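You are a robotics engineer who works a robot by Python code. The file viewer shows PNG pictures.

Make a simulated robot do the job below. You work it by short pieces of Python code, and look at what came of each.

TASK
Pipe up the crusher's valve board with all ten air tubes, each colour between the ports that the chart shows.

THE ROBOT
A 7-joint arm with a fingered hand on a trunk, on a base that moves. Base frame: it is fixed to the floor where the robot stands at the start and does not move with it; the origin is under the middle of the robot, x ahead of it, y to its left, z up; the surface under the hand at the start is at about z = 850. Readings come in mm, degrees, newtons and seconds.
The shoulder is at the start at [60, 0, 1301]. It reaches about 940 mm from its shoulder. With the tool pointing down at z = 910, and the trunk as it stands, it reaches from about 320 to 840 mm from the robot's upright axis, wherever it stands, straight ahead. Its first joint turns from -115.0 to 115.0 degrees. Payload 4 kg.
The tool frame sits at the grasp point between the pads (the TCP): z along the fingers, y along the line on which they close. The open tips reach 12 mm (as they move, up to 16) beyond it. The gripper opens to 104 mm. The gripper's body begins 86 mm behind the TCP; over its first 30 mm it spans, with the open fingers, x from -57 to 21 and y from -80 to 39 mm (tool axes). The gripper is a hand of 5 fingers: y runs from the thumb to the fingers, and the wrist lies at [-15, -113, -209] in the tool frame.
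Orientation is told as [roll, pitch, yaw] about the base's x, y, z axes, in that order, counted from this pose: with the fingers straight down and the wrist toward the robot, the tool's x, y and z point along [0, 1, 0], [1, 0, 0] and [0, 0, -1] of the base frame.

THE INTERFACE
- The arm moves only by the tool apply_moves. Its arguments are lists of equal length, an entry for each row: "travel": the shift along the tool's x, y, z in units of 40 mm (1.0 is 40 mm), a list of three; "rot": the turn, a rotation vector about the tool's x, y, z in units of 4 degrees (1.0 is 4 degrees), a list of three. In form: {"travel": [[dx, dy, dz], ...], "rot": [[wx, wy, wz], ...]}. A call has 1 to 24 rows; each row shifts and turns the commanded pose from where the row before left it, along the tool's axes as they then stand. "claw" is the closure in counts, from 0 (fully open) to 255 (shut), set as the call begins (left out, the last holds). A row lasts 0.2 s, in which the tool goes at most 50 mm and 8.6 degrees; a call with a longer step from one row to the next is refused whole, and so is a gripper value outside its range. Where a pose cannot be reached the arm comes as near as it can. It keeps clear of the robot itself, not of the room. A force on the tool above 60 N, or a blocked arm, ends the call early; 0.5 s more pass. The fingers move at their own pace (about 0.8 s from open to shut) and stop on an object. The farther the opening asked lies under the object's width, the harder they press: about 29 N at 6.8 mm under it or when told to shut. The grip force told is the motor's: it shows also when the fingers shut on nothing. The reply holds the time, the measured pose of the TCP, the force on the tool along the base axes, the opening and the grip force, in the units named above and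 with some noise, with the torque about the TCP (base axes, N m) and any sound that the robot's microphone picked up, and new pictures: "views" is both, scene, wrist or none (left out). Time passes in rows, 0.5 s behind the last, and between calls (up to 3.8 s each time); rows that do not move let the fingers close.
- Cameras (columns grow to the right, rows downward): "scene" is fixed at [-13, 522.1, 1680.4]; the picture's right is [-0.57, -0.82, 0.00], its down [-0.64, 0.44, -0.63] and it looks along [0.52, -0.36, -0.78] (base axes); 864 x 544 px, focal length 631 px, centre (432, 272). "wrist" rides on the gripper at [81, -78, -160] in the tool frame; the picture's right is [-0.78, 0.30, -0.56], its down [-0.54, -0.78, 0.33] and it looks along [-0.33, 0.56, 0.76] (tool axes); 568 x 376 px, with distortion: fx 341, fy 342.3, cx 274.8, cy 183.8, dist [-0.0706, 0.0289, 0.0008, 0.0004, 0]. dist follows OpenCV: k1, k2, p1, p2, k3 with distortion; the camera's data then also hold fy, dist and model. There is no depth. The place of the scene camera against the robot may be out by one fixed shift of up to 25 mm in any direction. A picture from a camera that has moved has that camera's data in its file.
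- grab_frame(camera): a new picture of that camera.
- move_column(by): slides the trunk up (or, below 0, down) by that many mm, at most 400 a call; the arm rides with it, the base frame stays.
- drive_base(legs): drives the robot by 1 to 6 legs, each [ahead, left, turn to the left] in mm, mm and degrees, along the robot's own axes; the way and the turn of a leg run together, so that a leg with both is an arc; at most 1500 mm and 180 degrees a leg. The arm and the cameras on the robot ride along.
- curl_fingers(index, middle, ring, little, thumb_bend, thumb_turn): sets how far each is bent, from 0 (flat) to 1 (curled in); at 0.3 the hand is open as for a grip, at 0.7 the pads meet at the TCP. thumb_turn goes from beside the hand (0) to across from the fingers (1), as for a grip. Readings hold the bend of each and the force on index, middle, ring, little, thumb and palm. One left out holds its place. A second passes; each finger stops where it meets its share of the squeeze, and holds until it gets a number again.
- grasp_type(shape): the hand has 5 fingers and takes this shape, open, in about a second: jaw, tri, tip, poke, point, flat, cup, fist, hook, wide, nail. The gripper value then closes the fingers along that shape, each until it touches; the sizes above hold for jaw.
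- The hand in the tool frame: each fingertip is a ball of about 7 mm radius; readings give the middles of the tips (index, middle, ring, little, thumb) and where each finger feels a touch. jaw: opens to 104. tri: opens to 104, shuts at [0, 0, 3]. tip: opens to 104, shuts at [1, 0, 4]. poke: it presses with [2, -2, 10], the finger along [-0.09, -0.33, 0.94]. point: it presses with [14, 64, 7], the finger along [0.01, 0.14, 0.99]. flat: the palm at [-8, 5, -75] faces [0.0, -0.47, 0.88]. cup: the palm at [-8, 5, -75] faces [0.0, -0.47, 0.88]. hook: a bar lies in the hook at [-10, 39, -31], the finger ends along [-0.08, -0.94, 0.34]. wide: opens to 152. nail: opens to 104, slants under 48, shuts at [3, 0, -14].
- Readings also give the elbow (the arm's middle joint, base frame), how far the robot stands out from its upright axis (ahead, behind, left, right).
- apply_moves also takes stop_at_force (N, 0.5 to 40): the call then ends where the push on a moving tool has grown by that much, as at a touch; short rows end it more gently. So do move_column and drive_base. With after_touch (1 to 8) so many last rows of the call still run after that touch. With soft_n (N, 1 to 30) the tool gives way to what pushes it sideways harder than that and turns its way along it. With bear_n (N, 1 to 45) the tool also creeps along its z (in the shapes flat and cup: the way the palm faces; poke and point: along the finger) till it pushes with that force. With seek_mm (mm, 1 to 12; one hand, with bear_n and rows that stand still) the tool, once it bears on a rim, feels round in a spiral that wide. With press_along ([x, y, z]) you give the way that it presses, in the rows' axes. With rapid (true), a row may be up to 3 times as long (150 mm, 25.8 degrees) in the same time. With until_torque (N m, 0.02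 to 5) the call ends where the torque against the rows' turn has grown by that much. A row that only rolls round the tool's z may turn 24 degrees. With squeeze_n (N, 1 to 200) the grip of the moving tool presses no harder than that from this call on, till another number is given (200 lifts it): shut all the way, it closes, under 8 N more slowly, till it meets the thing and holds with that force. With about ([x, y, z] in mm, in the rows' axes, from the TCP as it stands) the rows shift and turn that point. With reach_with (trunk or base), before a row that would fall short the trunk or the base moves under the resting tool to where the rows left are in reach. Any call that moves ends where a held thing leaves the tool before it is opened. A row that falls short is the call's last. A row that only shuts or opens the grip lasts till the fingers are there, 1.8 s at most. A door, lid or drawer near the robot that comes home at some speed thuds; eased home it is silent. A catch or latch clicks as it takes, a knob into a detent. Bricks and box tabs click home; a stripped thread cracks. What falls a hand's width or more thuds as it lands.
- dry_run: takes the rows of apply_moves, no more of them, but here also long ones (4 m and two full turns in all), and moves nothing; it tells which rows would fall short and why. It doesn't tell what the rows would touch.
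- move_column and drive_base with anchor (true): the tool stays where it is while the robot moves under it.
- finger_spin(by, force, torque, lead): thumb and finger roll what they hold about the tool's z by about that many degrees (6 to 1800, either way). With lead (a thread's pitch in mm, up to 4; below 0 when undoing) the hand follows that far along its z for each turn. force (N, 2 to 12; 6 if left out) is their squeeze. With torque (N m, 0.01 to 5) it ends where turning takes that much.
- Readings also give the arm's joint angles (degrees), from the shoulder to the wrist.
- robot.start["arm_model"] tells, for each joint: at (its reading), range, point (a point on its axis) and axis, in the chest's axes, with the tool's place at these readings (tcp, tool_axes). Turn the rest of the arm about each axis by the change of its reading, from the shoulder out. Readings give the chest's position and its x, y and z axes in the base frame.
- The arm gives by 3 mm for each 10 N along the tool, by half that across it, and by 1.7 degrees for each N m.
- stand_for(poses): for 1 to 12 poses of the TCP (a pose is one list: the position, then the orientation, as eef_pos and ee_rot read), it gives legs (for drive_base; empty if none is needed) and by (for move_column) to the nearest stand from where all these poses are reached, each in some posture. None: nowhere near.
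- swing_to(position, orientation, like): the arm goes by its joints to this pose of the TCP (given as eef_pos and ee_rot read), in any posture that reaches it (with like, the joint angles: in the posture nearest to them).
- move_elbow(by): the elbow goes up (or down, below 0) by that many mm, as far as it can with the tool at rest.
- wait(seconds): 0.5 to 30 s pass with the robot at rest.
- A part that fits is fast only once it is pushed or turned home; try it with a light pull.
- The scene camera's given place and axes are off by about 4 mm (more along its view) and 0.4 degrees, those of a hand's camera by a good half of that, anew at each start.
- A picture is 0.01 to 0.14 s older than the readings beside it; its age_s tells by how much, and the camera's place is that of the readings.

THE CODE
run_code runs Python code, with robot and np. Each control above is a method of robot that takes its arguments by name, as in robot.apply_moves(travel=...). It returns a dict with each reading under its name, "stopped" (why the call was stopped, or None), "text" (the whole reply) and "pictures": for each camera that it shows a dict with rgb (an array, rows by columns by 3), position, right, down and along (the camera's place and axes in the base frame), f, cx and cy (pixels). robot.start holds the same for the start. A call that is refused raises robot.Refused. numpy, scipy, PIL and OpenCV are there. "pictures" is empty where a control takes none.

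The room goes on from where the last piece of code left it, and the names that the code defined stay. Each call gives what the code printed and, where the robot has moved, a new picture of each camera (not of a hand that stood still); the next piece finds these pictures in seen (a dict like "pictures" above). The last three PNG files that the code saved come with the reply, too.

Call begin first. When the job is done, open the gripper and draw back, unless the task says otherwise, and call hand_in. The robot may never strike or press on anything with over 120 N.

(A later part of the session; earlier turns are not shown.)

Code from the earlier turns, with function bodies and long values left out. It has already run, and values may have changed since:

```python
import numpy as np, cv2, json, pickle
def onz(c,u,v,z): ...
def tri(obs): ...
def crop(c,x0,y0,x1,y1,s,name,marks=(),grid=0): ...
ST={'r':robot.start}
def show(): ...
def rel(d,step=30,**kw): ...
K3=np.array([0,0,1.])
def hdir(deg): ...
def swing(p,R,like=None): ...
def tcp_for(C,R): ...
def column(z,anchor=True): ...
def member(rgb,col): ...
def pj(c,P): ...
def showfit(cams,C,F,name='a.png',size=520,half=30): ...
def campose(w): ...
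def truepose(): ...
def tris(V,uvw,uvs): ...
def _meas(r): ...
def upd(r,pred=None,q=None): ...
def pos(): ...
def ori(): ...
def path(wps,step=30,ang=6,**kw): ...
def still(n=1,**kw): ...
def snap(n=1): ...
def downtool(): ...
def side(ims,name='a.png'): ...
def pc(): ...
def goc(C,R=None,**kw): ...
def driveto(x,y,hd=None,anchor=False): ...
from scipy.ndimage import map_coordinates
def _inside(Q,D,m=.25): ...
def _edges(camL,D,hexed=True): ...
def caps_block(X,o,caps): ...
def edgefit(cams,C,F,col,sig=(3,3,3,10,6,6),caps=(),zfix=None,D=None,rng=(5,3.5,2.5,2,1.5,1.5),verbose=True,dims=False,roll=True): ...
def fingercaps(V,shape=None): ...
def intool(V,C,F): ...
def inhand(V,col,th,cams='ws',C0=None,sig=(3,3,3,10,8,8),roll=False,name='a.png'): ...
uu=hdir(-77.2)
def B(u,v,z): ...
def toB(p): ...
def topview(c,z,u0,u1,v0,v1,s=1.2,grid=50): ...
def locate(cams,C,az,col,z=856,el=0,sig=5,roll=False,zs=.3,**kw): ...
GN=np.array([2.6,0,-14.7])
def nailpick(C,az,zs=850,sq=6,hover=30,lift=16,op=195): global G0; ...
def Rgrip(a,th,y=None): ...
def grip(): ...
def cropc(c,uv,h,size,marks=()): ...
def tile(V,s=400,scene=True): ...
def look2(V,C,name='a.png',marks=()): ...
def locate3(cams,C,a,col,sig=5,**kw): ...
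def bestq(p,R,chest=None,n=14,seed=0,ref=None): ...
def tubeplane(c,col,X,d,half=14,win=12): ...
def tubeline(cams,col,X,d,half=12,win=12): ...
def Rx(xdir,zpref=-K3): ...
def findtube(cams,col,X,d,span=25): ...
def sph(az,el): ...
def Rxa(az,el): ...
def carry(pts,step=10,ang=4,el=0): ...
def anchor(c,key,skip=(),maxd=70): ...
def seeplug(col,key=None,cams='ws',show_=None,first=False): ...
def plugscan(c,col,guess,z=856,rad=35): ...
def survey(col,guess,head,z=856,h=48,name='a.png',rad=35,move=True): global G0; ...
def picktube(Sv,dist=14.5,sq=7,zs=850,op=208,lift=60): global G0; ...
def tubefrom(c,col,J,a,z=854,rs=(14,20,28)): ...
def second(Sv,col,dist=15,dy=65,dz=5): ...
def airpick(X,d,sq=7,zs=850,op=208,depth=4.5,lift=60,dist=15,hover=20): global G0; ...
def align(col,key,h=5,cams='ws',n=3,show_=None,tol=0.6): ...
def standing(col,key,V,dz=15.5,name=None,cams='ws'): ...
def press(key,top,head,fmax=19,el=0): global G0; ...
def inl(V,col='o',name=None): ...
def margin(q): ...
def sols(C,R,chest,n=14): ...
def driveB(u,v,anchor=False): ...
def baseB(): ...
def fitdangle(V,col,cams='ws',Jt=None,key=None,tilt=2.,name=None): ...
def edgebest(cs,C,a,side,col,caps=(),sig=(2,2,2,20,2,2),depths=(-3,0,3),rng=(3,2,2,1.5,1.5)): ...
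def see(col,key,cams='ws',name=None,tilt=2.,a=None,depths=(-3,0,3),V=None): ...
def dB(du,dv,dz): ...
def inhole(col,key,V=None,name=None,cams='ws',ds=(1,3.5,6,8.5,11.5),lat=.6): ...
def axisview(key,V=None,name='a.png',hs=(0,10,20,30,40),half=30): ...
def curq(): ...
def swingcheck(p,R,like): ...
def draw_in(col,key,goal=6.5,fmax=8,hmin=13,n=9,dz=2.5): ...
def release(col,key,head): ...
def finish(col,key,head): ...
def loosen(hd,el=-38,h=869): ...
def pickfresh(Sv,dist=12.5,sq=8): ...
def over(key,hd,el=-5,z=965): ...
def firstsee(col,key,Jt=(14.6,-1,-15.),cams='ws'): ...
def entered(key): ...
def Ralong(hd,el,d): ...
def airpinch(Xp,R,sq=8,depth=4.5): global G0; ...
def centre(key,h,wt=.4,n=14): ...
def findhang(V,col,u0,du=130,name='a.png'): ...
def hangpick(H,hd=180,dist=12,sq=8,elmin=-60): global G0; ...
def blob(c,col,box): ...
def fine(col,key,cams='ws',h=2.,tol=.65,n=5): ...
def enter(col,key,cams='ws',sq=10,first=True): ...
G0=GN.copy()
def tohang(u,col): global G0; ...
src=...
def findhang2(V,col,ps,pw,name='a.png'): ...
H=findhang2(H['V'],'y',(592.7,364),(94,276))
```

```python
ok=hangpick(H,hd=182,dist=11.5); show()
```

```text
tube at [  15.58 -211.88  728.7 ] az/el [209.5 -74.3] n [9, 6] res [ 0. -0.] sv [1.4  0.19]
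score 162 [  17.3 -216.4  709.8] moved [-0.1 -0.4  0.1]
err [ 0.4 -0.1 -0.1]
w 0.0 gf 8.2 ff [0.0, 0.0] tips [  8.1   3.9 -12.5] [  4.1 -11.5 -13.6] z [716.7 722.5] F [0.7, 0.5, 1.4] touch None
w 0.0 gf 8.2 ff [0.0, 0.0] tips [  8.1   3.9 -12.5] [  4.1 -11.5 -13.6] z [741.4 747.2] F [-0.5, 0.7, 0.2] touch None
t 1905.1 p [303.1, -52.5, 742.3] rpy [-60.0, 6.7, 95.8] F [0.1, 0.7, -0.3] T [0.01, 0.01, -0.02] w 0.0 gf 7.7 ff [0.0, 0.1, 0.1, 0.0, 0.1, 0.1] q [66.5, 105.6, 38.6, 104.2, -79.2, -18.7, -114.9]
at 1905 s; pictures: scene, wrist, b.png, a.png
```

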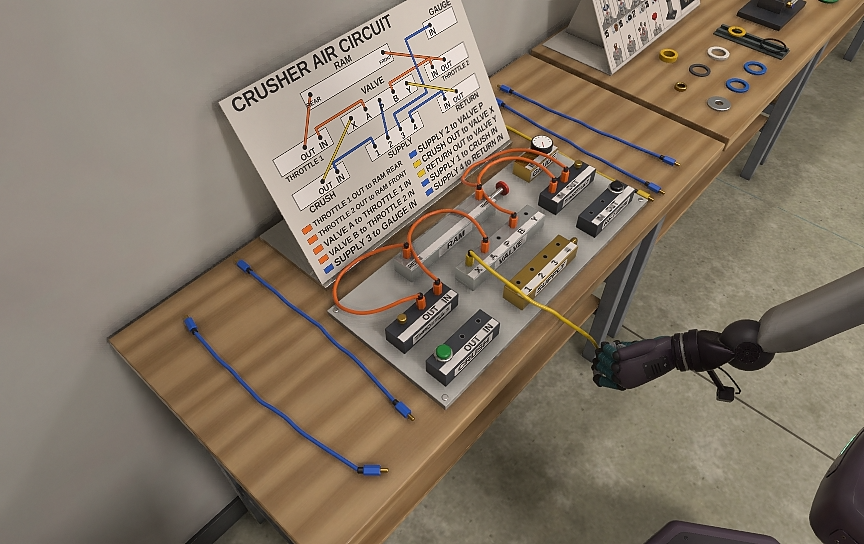

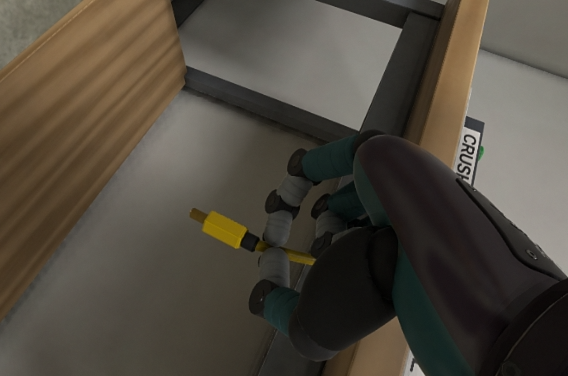

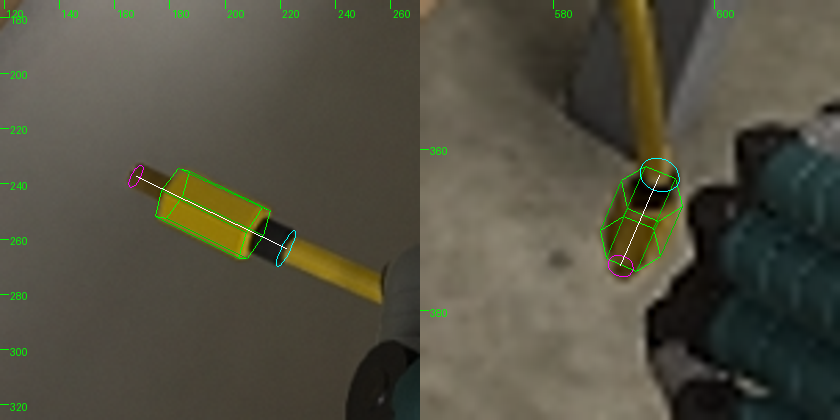

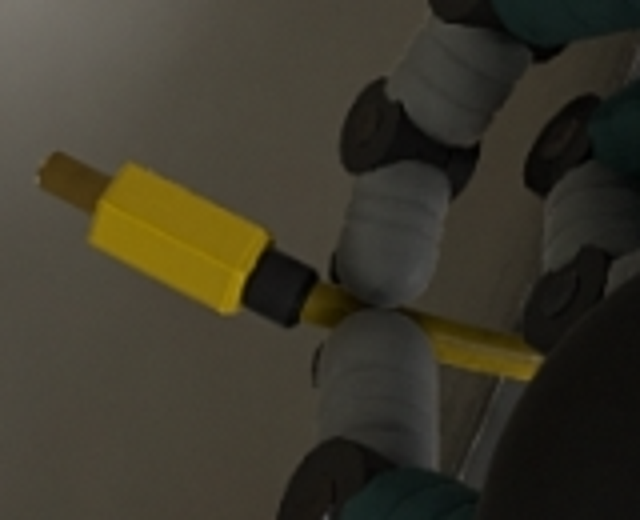

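```python
carry([(15,-255,850,182,-40),(0,-235,960,185,-15)],step=10); grip(); column(1320); driveB(-150,-650,anchor=True)
carry([(-120,-210,1000,200,-8),(-205,-160,1010,210,-5),(-205,-90,1000,200,-5),over('CO',178)],step=10); firstsee('y','CO',(16,-4,-11))
```

```text
w 0.0 gf 7.9 ff [0.1, 0.0] tips [  8.1   3.9 -12.5] [  4.1 -11.5 -13.6] z [960.3 962.4] F [0.2, -0.3, 0.2] touch None
base [-158.6   14.4    0.1] chest [-156.4, 14.0, 1316.7]
anchor [-0.29 -0.42  0.  ]
score 113 Jt [ 15.22  -4.32 -10.77] az/el [263.  -87.3] tip-port(uvz) [ 6.86 -1.82 30.21] joint [ 5.04 -1.16 70.47]
score 119 Jt [ 14.9  -4.2 -10. ] az/el [210. -88.] tip [ 5.4 -1.8 29.5] joint [ 5.  -0.8 69.8] F [-0.8, -0.3, -0.6] anch [-0.3 -0.4]
w 0.0 gf 8.2 ff [0.0, 0.1] tips [  8.1   3.9 -12.5] [  4.1 -11.5 -13.6] z [965.8 967.3] F [-0.8, -0.3, -0.6] touch None
q [27.5, 79.9, 50.5, 84.7, -27.6, 27.4, -77.9]
at 1931 s; pictures: scene, wrist, a.png
```

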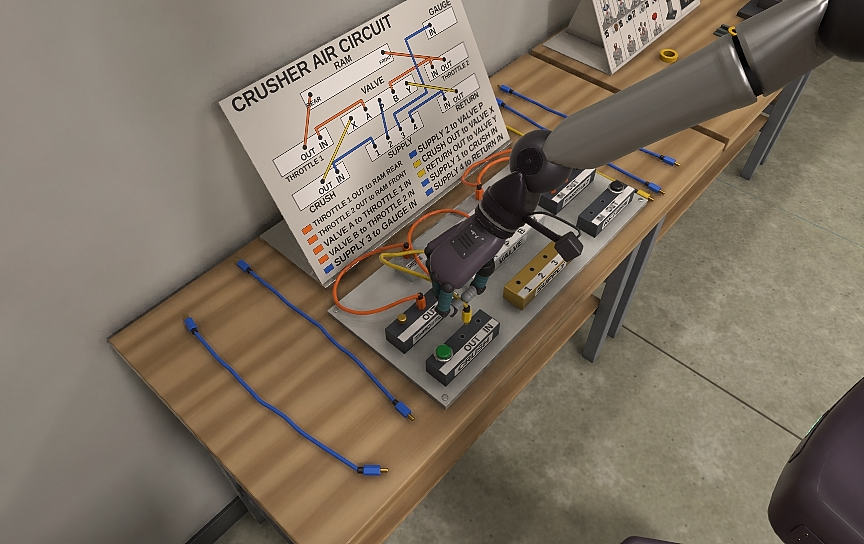

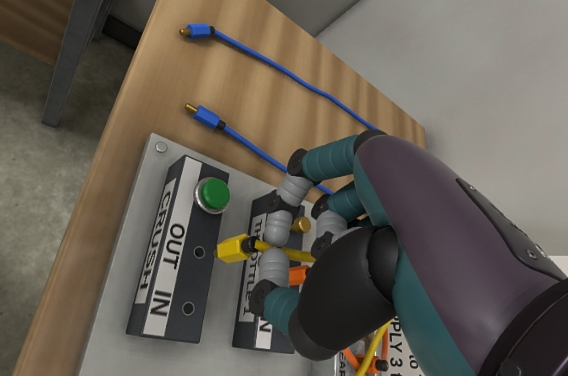

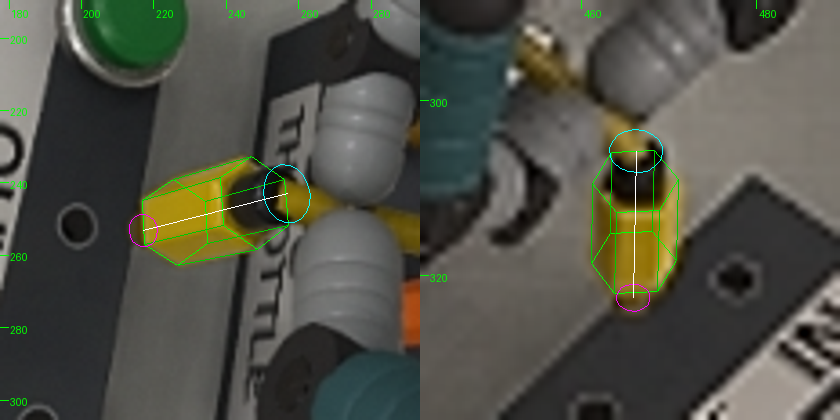

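```python
enter('y','CO',sq=9)
if entered('CO'): draw_in('y','CO',n=10,hmin=21,fmax=7.5,goal=6.8); V=axisview('CO'); grip()
```

```text
score 115 Jt [ 15.   -4.3 -10.4] az/el [224. -88.] tip [ 5.7 -2.  29.8] joint [ 5.1 -0.9 70.1] F [-0.9, 0.2, -0.8] anch [-0.3 -0.4]
score 122 Jt [ 14.9  -4.3 -10.5] az/el [217. -88.] tip [-0.4 -0.5  4.6] joint [-0.9  0.6 44.9] F [-0.7, -0.2, 0.4] anch [-0.6 -0.7]
score 119 Jt [ 14.9  -4.2 -11.2] az/el [222. -88.] tip [ 0.3 -0.2  3.3] joint [-0.3  0.9 43.6] F [-0.6, 0.7, -0.4] anch [-0.8 -1. ]
anchor [ 0.16 -0.16  0.  ]
in hole: scores [(118, np.float64(1.6)), (117, np.float64(2.7)), (120, np.float64(3.1))] tip [-0.   0.1 -3.1] joint [-0.3  0.3 37.2] el -90 Jt [15.5 -4.5 -9.8] F [-0.6, 0.3, 1.4]
pinch [-0.9 13.7 39.1]
in hole: scores [(115, np.float64(2.9)), (115, np.float64(3.1)), (114, np.float64(4.1))] tip [ 0.5 -0.7 -2.9] joint [-0.2  0.7 37.4] el -88 Jt [ 15.   -3.6 -11.5] F [0.5, 0.7, 3.0]
   pinch [-0.5 13.4 36.9] w 0.0
in hole: scores [(113, np.float64(4.6)), (114, np.float64(4.9)), (112, np.float64(5.2))] tip [ 0.2 -0.5 -4.9] joint [ 0.7 -0.2 35.4] el -89 Jt [ 14.3  -3.5 -12.3] F [-0.4, -0.2, 3.9]
   pinch [-0.  12.6 34.4] w 0.0
in hole: scores [(112, np.float64(5.4)), (117, np.float64(5.9)), (117, np.float64(6.2))] tip [-0.2  0.3 -6.2] joint [-0.6  0.1 34.1] el -89 Jt [ 14.9  -4.5 -13.3] F [-0.2, 0.0, 4.6]
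   pinch [-0.7 12.9 32.1] w 0.0
in hole: scores [(110, np.float64(5.4)), (112, np.float64(6.0)), (111, np.float64(6.5))] tip [-0.1  0.2 -6. ] joint [ 0.8 -0.2 34.3] el -88 Jt [ 13.9  -4.4 -15. ] F [0.0, 0.6, 5.0]
   pinch [-0.2 12.7 29.9] w 0.0
in hole: scores [(113, np.float64(6.4)), (113, np.float64(6.5)), (113, np.float64(6.7))] tip [-0.1  0.1 -6.7] joint [ 0.   0.5 33.6] el -90 Jt [ 14.1  -3.9 -16.1] F [0.6, 0.2, 5.0]
   pinch [-0.7 13.  27.8] w 0.0
in hole: scores [(111, np.float64(6.1)), (110, np.float64(6.3)), (81, np.float64(10.7))] tip [-0.  -0.1 -6.1] joint [-1.2  0.5 34.2] el -88 Jt [ 14.   -3.8 -18.3] F [0.5, 1.3, 8.3]
   pinch [-1.  12.8 25.9] w 0.0
anchor [-0.7  -0.28  0.  ]
w 0.0 gf 8.7 ff [4.3, 0.4] tips [  8.1   3.9 -12.5] [  3.9 -10.7 -15.3] z [920.4 923.5] F [0.6, 0.8, 7.2] touch [[10.7, 0.1, -7.9], [9.2, -6.1, -8.4]]
at 1952 s; pictures: scene, wrist, b.png, a.png
```

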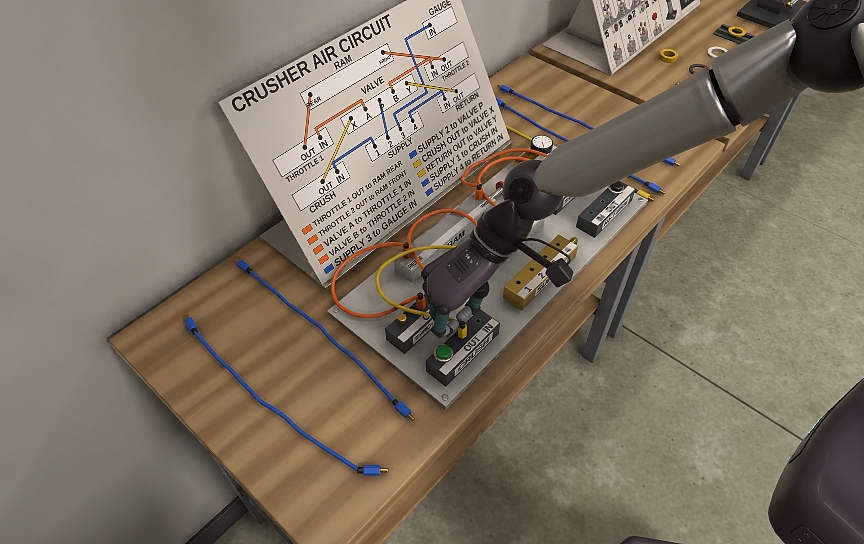

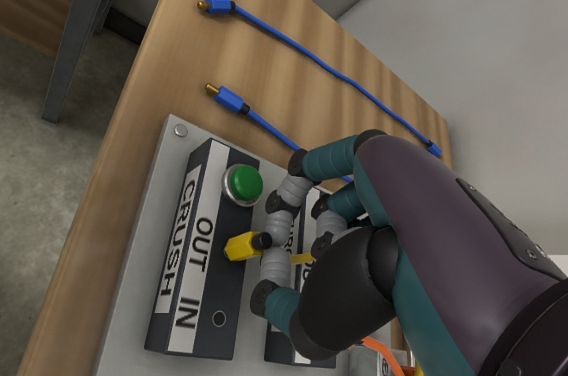

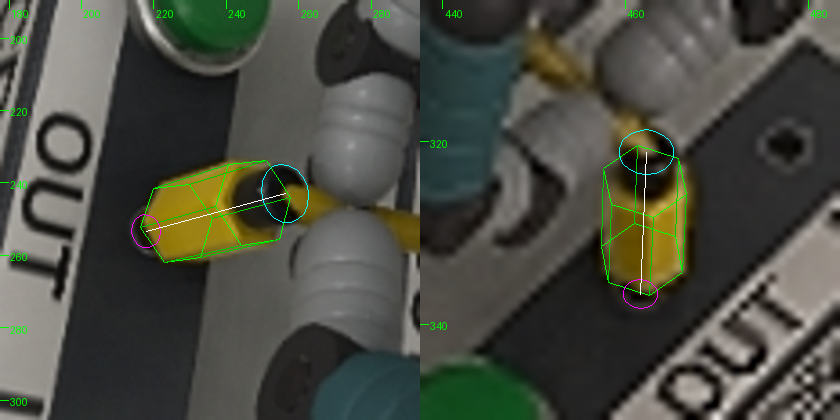

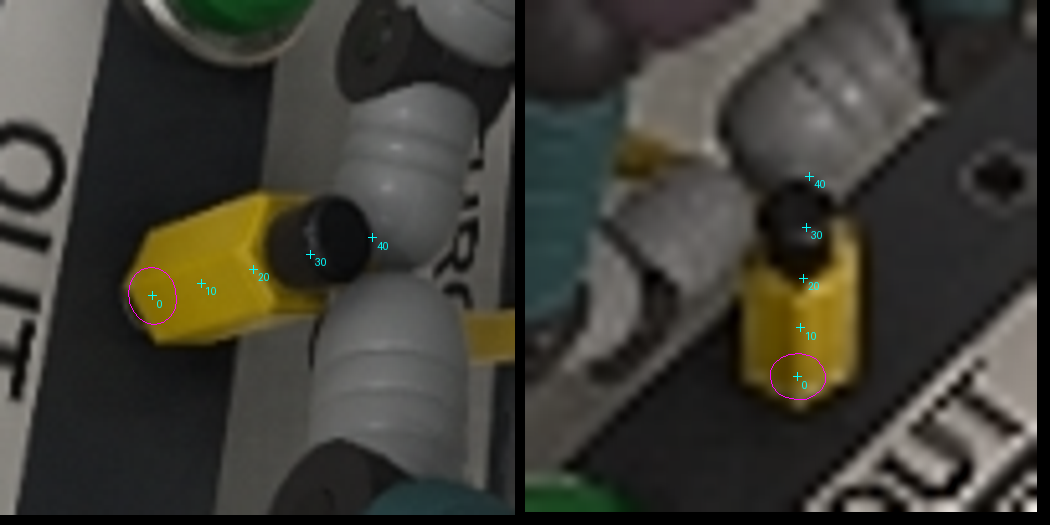

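```python
finish('y','CO',178); show()
```

```text
standing score 128 centre [ 0.35  0.86 16.06] top [ 1.16  1.96 34.51] az/el [156.5 -85.8]
NOTE: heard: snap
F [-0.1, -0.7, 19.4] z 33.69244613416447
SNAP
standing score 124 centre [ 0.22  0.31 10.34] top [ 0.55  0.43 28.84] az/el [122.6 -88.9]
['A', 'B', 'CO', 'RAM_F', 'RAM_R', 'T1I', 'T1O', 'T2I', 'T2O', 'X']
t 1970.5 p [392.3, 180.1, 937.4] rpy [-0.1, -0.1, 87.8] F [0.4, 0.0, -0.1] T [0.0, 0.01, 0.0] w 0.0 gf 8.1 ff [0.0, 0.0, 0.1, 0.0, 0.0, 0.0] q [26.5, 82.6, 50.0, 81.8, -25.8, 31.5, -77.9]
at 1971 s; pictures: scene, wrist, a.png, b.png
```

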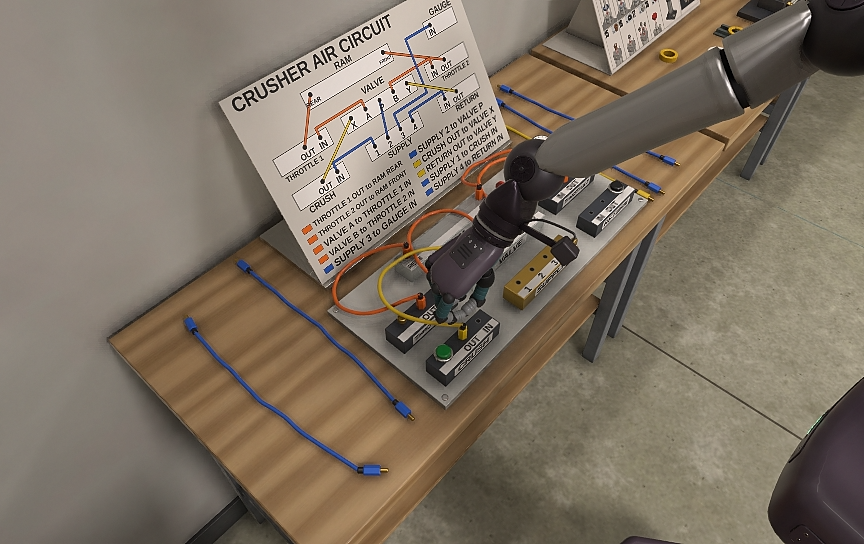

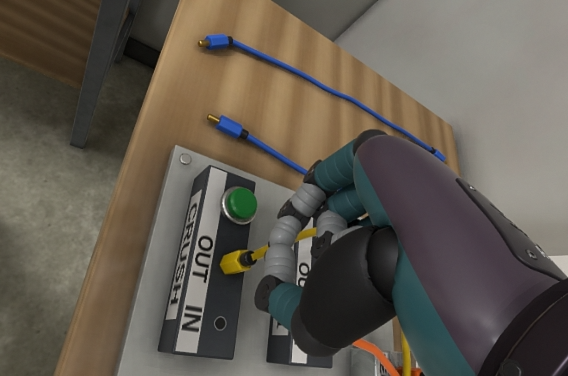

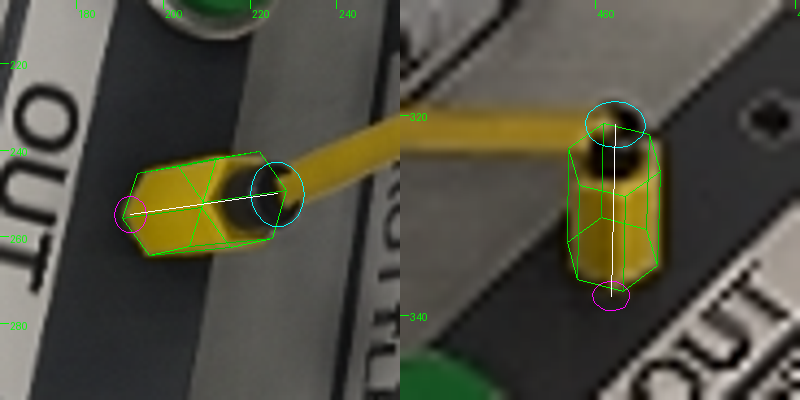

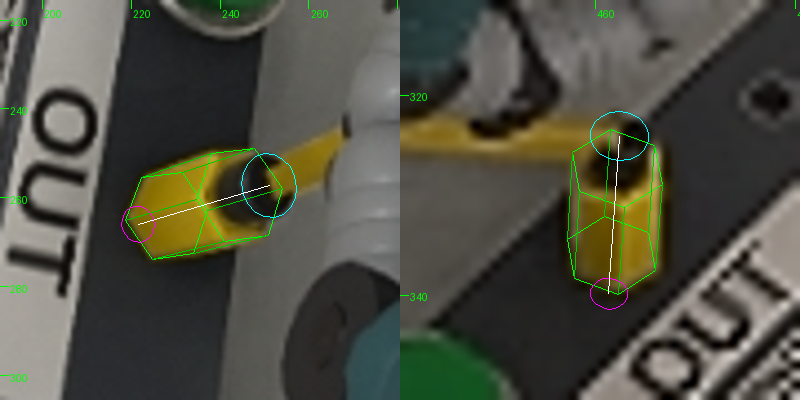

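```python
G0=GN.copy(); carry([(-195,-90,1000,180,0),(-320,-60,960,193,0)],step=20); still(1,claw=205,squeeze_n=200)
print(toB(onz(seen['scene'],402,408,856))); Sv=survey('b',B(-322,-85,856),190,rad=22); show(); print([toB(t).round(1) for t in Sv['tp']])
```

```text
[-333.64  -83.3   856.  ]
score 91 plug [-320.54  -85.88  855.99] az [189.3  -0.3] joint [-319.43  -67.42  856.09] tube heading 188 fold 1
t 1976.3 p [387.8, 304.8, 888.9] rpy [0.1, -0.1, 99.9] F [-0.1, 0.9, -0.8] T [0.02, -0.01, 0.03] w 20.0 gf 0.2 ff [0.0, 0.0, 0.0, 0.0, 0.0, 0.0] q [8.0, 92.1, 51.4, 64.9, -26.2, 37.2, -81.6]
[array([-317.7,  -53.5,  854.5]), array([-316.8,  -47.6,  854.5]), array([-316.7,  -39.6,  854.5])]
at 1976 s; pictures: scene, wrist, a.png
```

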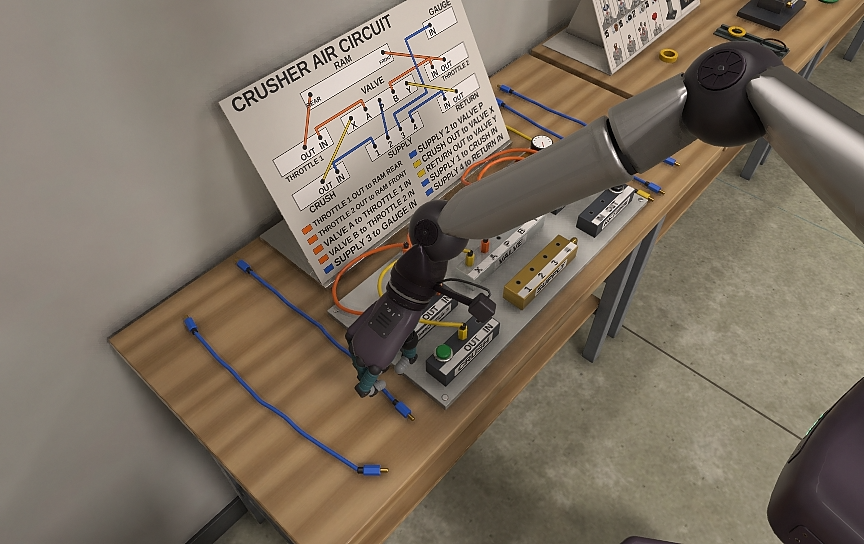

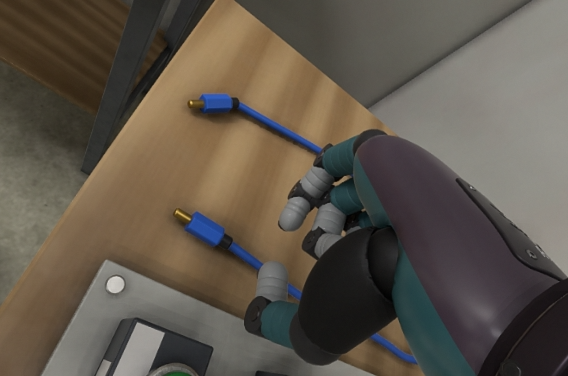

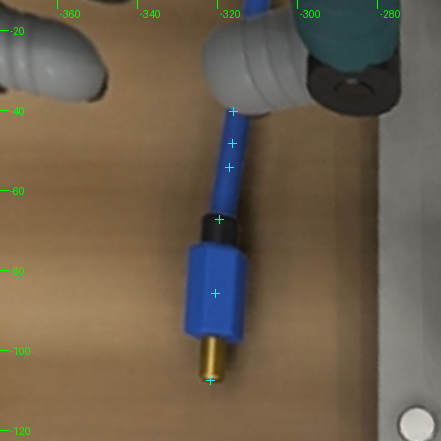

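```python
picktube(Sv,dist=12.5,sq=9,lift=14); grip(); carry([(-372,-58,880,193,0)],step=8); loosen(193,el=-44,h=865); grip(); V=snap(); crop(V['w'],180,170,340,300,4,'a.png');
```

```text
STOPPED: stopped in row 4: the force on the tool changed by as much as was asked; the commanded pose now lies on the ro
w 19.6 gf 0.0 ff [0.0, 2.8] tips [  3.   16.7 -15. ] [  3.4 -17.4 -14.8] z [865.1 865. ] F [0.6, 1.4, 1.4] touch [[-0.5, -38.6, -11.6]]
w 0.1 gf 8.9 ff [0.1, 0.1] tips [  4.7   4.4 -12.9] [  2.   -9.7 -13.9] z [859.5 860.5] F [0.3, -1.0, 2.3] touch None
w 0.1 gf 8.6 ff [0.1, 0.0] tips [  4.7   4.4 -12.9] [  2.   -9.7 -13.9] z [869.5 870.5] F [-0.7, -0.1, -0.7] touch None
w 0.1 gf 9.7 ff [0.0, 0.0] tips [  4.7   4.4 -12.9] [  2.   -9.7 -13.9] z [883.4 884.4] F [-1.0, -0.2, 0.4] touch None
w 0.1 gf 9.0 ff [0.0, 0.0] tips [  4.7   4.4 -12.9] [  2.   -9.7 -13.9] z [865.7 868.2] F [0.6, -0.3, 0.7] touch None
w 0.1 gf 8.9 ff [0.0, 0.1] tips [  4.7   4.4 -12.9] [  2.   -9.7 -13.9] z [910.2 912.8] F [-0.2, -0.3, -0.2] touch None
at 1996 s; pictures: scene, wrist, a.png
```

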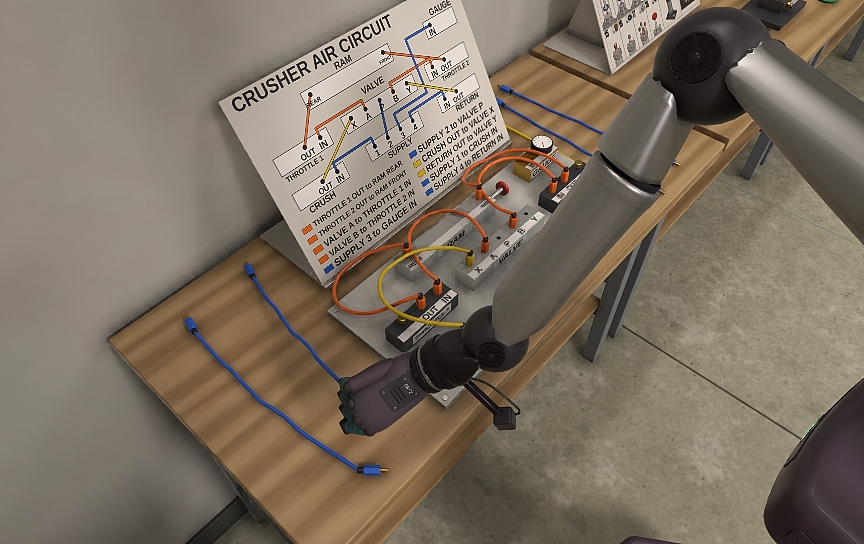

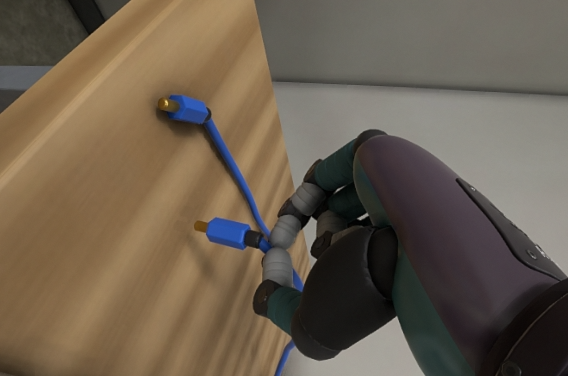

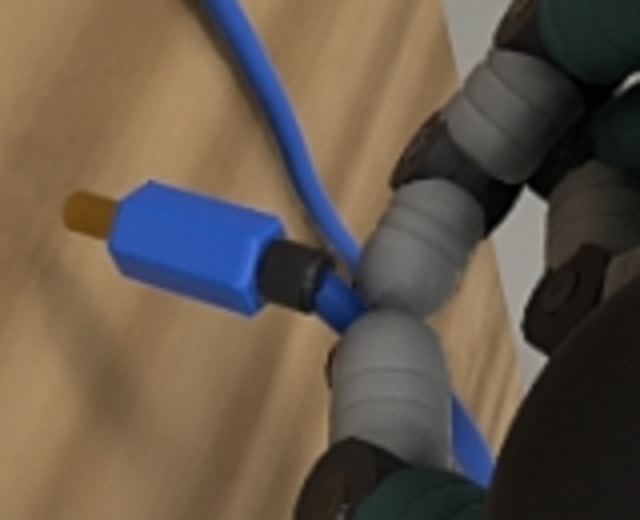

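```python
src='''
def laydown(u,v,hd):
    """lay a dangling plug so that it points along the heading; pinch ends at (u,v)"""
    f=toB(B(u,v,0)+hdir(hd)*40); m=toB(B(u,v,0)+hdir(hd)*22); n=toB(B(u,v,0)+hdir(hd)*6)
    carry([(f[0],f[1],905,hd,0)],step=8); still(5); carry([(f[0],f[1],891,hd,0),(m[0],m[1],883,hd,0),(n[0],n[1],870,hd,0),(u,v,864,hd,0)],step=4)
    rel([0,0,-8],step=2,stop_at_force=2); still(4,claw=205); rel([0,0,25],step=8); still(1,squeeze_n=200)
'''
open('lib28.py','w').write(src); exec(src)
laydown(-368,-55,193); Sv=survey('b',B(-368,-86,856),193,rad=25); print([toB(t).round(1) for t in Sv['tp']])
```

```text
STOPPED: stopped in row 4: the force on the tool changed by as much as was asked; the commanded pose now lies on the ro
score 91 plug [-367.56  -86.18  855.99] az [193.6  -0.5] joint [-367.82  -67.69  856.14] tube heading 192 fold 2
[array([-368. ,  -53.7,  854.5]), array([-367.7,  -47.7,  854.5]), array([-367.7,  -39.7,  854.5])]
at 2015 s; pictures: scene, wrist, a.png
```

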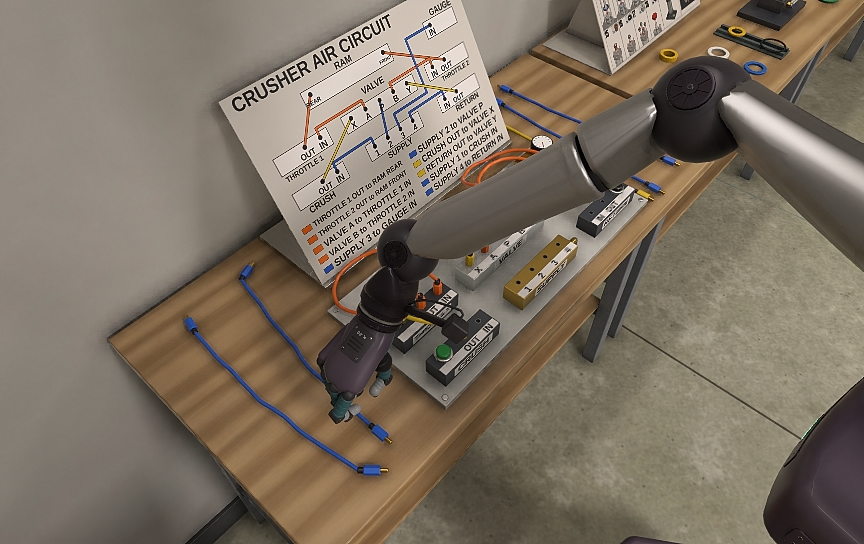

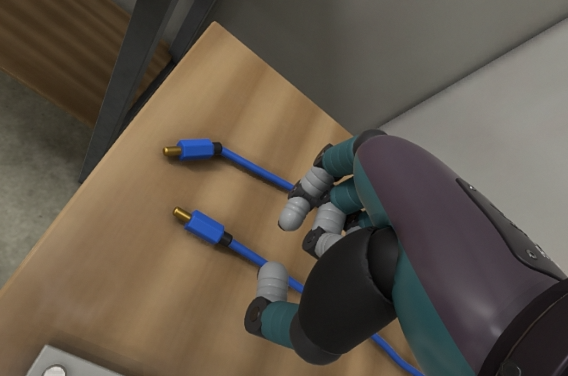

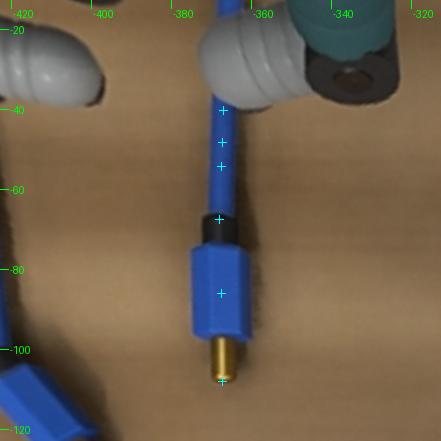

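```python
picktube(Sv,dist=12.5,sq=8,lift=55); still(8); grip(); V=snap(); crop(V['w'],180,170,340,300,4,'a.png');
```

```text
STOPPED: stopped in row 8: the force on the tool changed by as much as was asked; the commanded pose now lies on the ro
w 19.6 gf 0.0 ff [3.7, 0.8] tips [  2.9  16.7 -14.3] [  2.5 -17.  -14.6] z [857.5 857.8] F [-0.6, 0.1, 4.5] touch [[6.7, 14.9, -7.1], [3.2, -16.8, -7.4]]
w 0.0 gf 8.7 ff [1.3, 1.5] tips [  9.    2.5 -14.8] [  3.  -13.  -14.7] z [857.5 857.4] F [1.7, -0.3, 3.5] touch [[7.3, 7.0, -7.0], [-0.6, -7.6, -7.3]]
w 0.0 gf 8.3 ff [0.0, 0.0] tips [  9.    2.5 -14.8] [  4.6 -12.5 -14.9] z [867.4 867.6] F [0.6, -0.1, -0.8] touch None
w 0.0 gf 8.2 ff [0.0, 0.1] tips [  9.    2.5 -14.8] [  4.6 -12.5 -14.9] z [922.4 922.5] F [-0.3, 0.2, -0.1] touch None
at 2029 s; pictures: scene, wrist, a.png
```

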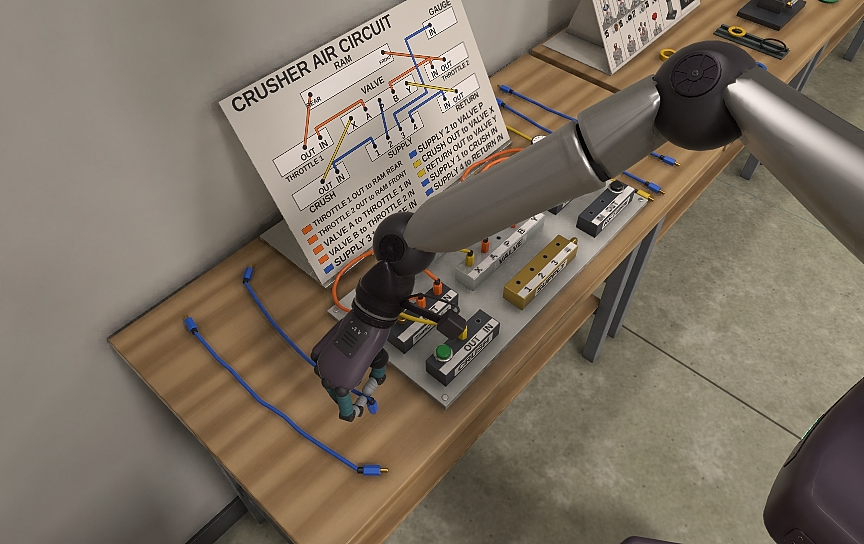

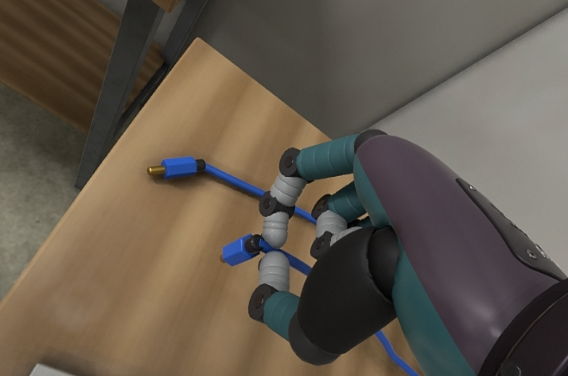

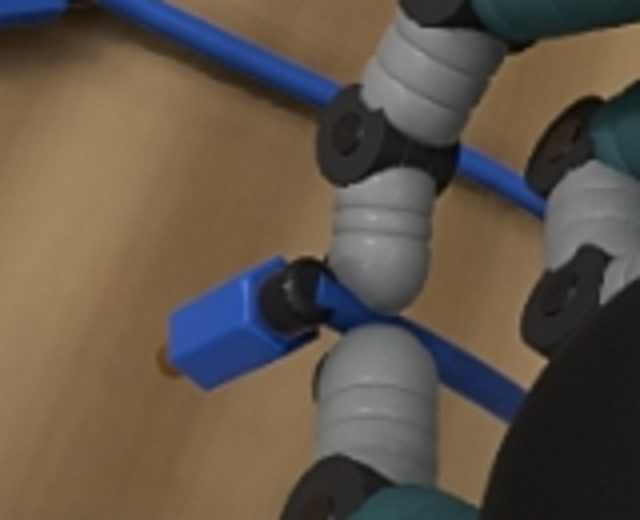

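```python
carry([(-370,-100,1000,192,-10),(-372,-150,1120,193,-10),(-372,-190,1230,193,-10)],step=14); still(2); grip()
driveB(-150,-650); print(toB(pc()))
carry([(-260,-280,1170,175,-10),(-170,-275,1080,155,-5)],step=14); still(2); grip()
carry([(-170,-240,1010,152,-5),(-155,-130,990,150,-5),over('CI',150)],step=9); firstsee('b','CI',(16,-4,-15))
```

```text
w 0.0 gf 8.2 ff [0.0, 0.0] tips [  9.    2.5 -14.8] [  4.6 -12.5 -14.9] z [1234.  1234.8] F [-0.1, 0.2, -0.9] touch None
base [-158.9   13.7    0. ] chest [-155.9, 16.5, 1316.9]
[-370.28 -187.84 1231.6 ]
w 0.0 gf 8.1 ff [0.0, 0.1] tips [  9.    2.5 -14.8] [  4.6 -12.5 -14.9] z [1083.3 1083.8] F [0.1, -0.6, -0.1] touch None
anchor [-0.87 -0.46  0.  ]
score 136 Jt [ 15.52  -4.43 -16.39] az/el [177.4 -87.8] tip-port(uvz) [-0.34 -4.95 35.59] joint [ 0.07 -3.47 75.86]
score 136 Jt [ 15.7  -4.5 -16.5] az/el [178. -88.] tip [-0.3 -4.9 35.7] joint [ 0.1 -3.7 76. ] F [-1.0, 0.8, 1.0] anch [-0.8 -0.5]
w 0.0 gf 8.8 ff [0.0, 0.1] tips [  9.    2.5 -14.8] [  3.2 -13.3 -14.9] z [967.8 968.3] F [-1.0, 0.8, 1.0] touch None
q [26.5, 71.0, 38.8, 94.8, -15.4, 4.6, -63.0]
at 2056 s; pictures: scene, wrist, a.png
```

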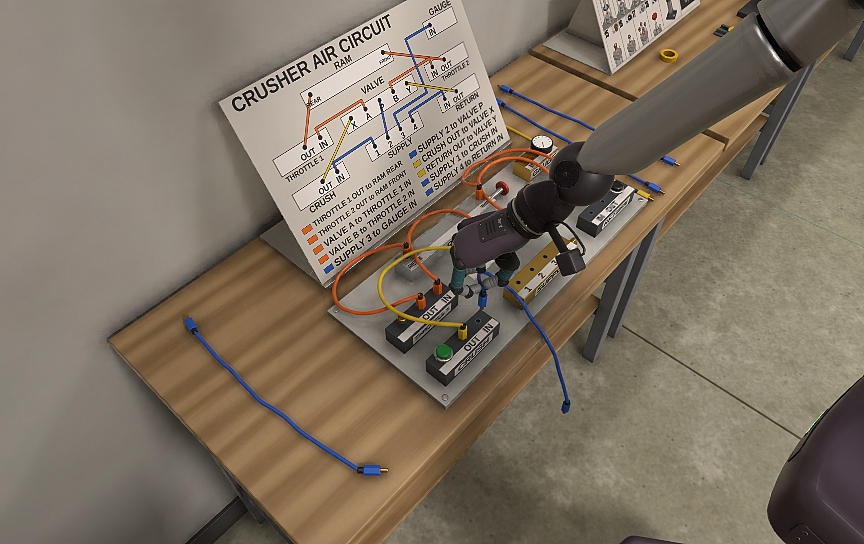

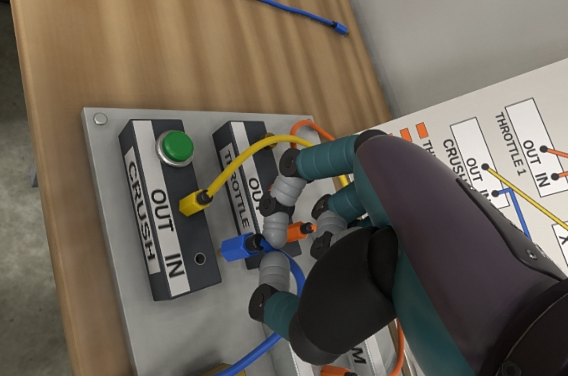

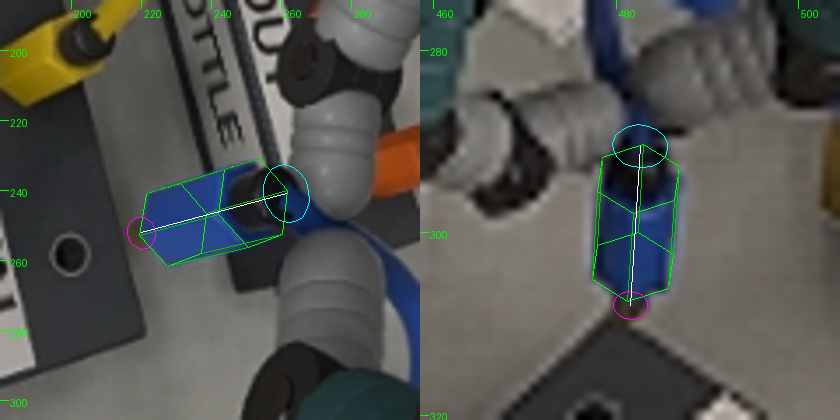

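```python
enter('b','CI',sq=9)
if entered('CI'): draw_in('b','CI',n=10,hmin=16,fmax=7.5,goal=6.8); V=axisview('CI'); grip()
```

```text
score 138 Jt [ 15.5  -2.2 -14.3] az/el [200. -88.] tip [-1.3 -3.2 33.5] joint [-1.5 -1.8 73.8] F [0.3, -1.6, 0.2] anch [-0.9 -0.5]
score 140 Jt [ 15.3  -2.3 -13.5] az/el [163. -89.] tip [ 0.2 -0.   2.6] joint [ 0.6  0.7 42.8] F [0.6, 0.8, 0.3] anch [-0.4 -0.1]
anchor None
in hole: scores [(128, np.float64(0.7)), (133, np.float64(1.6)), (134, np.float64(1.9))] tip [-0.3 -0.3 -1.9] joint [ 0.5  0.3 38.4] el -89 Jt [ 15.7  -2.6 -14.1] F [0.5, 0.9, 0.3]
pinch [ 8.  11.5 35.9]
in hole: scores [(128, np.float64(2.3)), (130, np.float64(3.1)), (131, np.float64(3.4))] tip [-0.5 -1.1 -3.4] joint [ 0.1  0.2 36.9] el -88 Jt [ 15.5  -2.3 -15. ] F [0.0, 0.1, 2.1]
   pinch [ 7.7 11.2 33.4] w 0.0
in hole: scores [(136, np.float64(2.5)), (136, np.float64(2.7)), (113, np.float64(5.4))] tip [-0.1 -0.4 -2.7] joint [-0.8  0.4 37.6] el -88 Jt [ 15.7  -2.6 -16.8] F [-0.2, 0.1, 2.5]
   pinch [ 7.9 11.  31. ] w 0.0
in hole: scores [(134, np.float64(4.0)), (134, np.float64(4.2)), (136, np.float64(4.6))] tip [ 0.1 -0.6 -4.6] joint [ 0.4  0.6 35.7] el -88 Jt [ 15.   -2.2 -18. ] F [-0.6, 0.4, 4.1]
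   pinch [ 8.5 11.  28.8] w 0.0
in hole: scores [(137, np.float64(5.6)), (137, np.float64(5.9)), (136, np.float64(6.0))] tip [-0.  -0.8 -5.6] joint [-0.1 -0.  34.7] el -89 Jt [ 15.   -2.2 -18.6] F [-0.4, 0.3, 5.0]
   pinch [ 8.  10.5 26.6] w 0.0
in hole: scores [(131, np.float64(6.7)), (134, np.float64(6.9)), (133, np.float64(7.2))] tip [ 0.3 -0.8 -6.9] joint [ 0.1  0.3 33.4] el -88 Jt [ 14.6  -1.7 -18.8] F [0.5, 0.4, 5.3]
   pinch [ 8.  10.5 24.6] w 0.0
anchor None
w 0.0 gf 8.9 ff [0.0, 0.0] tips [  4.9   3.2 -13.9] [  3.2 -13.3 -14.9] z [920.8 921.9] F [0.3, 0.8, 6.6] touch None
at 2078 s; pictures: scene, wrist, b.png, a.png
```

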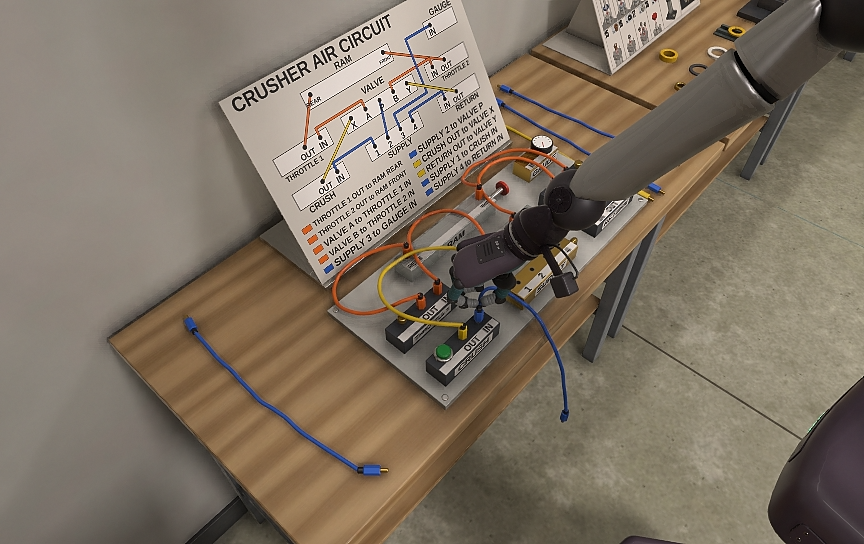

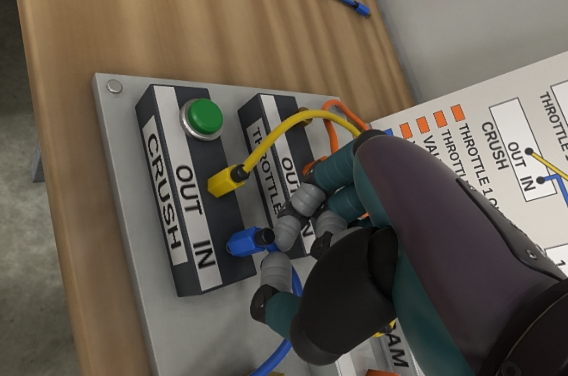

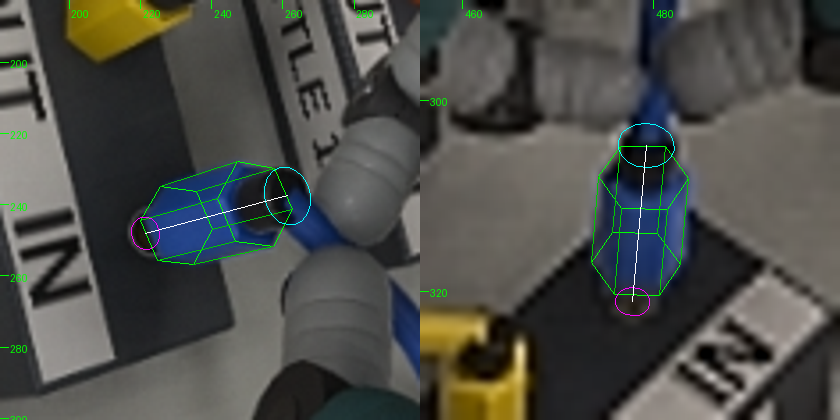

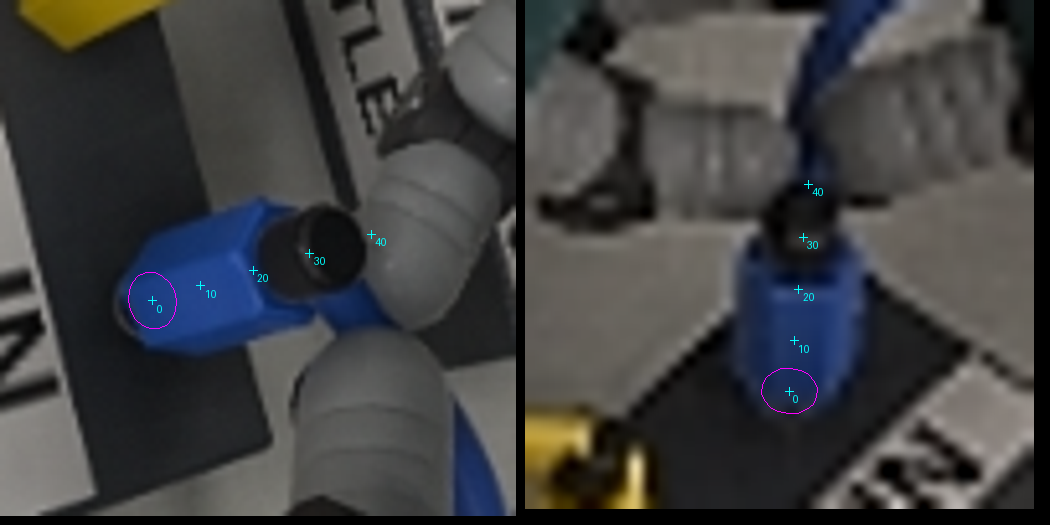

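```python
draw_in('b','CI',n=2,hmin=16,fmax=8.5,goal=9); finish('b','CI',150); show()
```

```text
in hole: scores [(137, np.float64(7.2)), (137, np.float64(7.4)), (117, np.float64(8.3))] tip [ 0.8 -0.6 -7.4] joint [ 1.6  1.  32.8] el -88 Jt [ 14.6  -1.9 -20.3] F [0.2, 0.9, 8.1]
   pinch [ 8.2 10.5 22.6] w 0.0
in hole: scores [(140, np.float64(7.3)), (139, np.float64(7.4)), (136, np.float64(7.6))] tip [-0.2 -1.  -7.3] joint [-0.8 -1.  33. ] el -89 Jt [ 14.8  -2.2 -22. ] F [0.5, 0.8, 9.4]
   pinch [ 7.   9.8 20.8] w 0.0
standing score 111 centre [ 0.86 -1.14 14.21] top [ 1.9  -0.87 32.67] az/el [117.3 -86.7]
STOPPED: stopped in row 18: the force on the tool changed by as much as was asked; the commanded pose now lies on the r
NOTE: heard: snap
F [-1.0, 0.6, 4.9] z 36.13015211615311
SNAP
standing score 120 centre [ 0.56 -0.05 11.66] top [ 0.77 -0.03 30.16] az/el [108.1 -89.3]
['A', 'B', 'CI', 'CO', 'RAM_F', 'RAM_R', 'T1I', 'T1O', 'T2I', 'T2O', 'X']
t 2103.3 p [402.0, 141.2, 944.3] rpy [0.3, 0.0, 59.8] F [0.5, -0.4, -0.2] T [0.0, -0.01, -0.01] w 0.0 gf 8.2 ff [0.1, 0.0, 0.1, 0.0, 0.0, 0.0] q [27.9, 73.7, 40.5, 92.9, -15.7, 9.1, -61.8]
at 2103 s; pictures: scene, wrist, a.png, b.png
```

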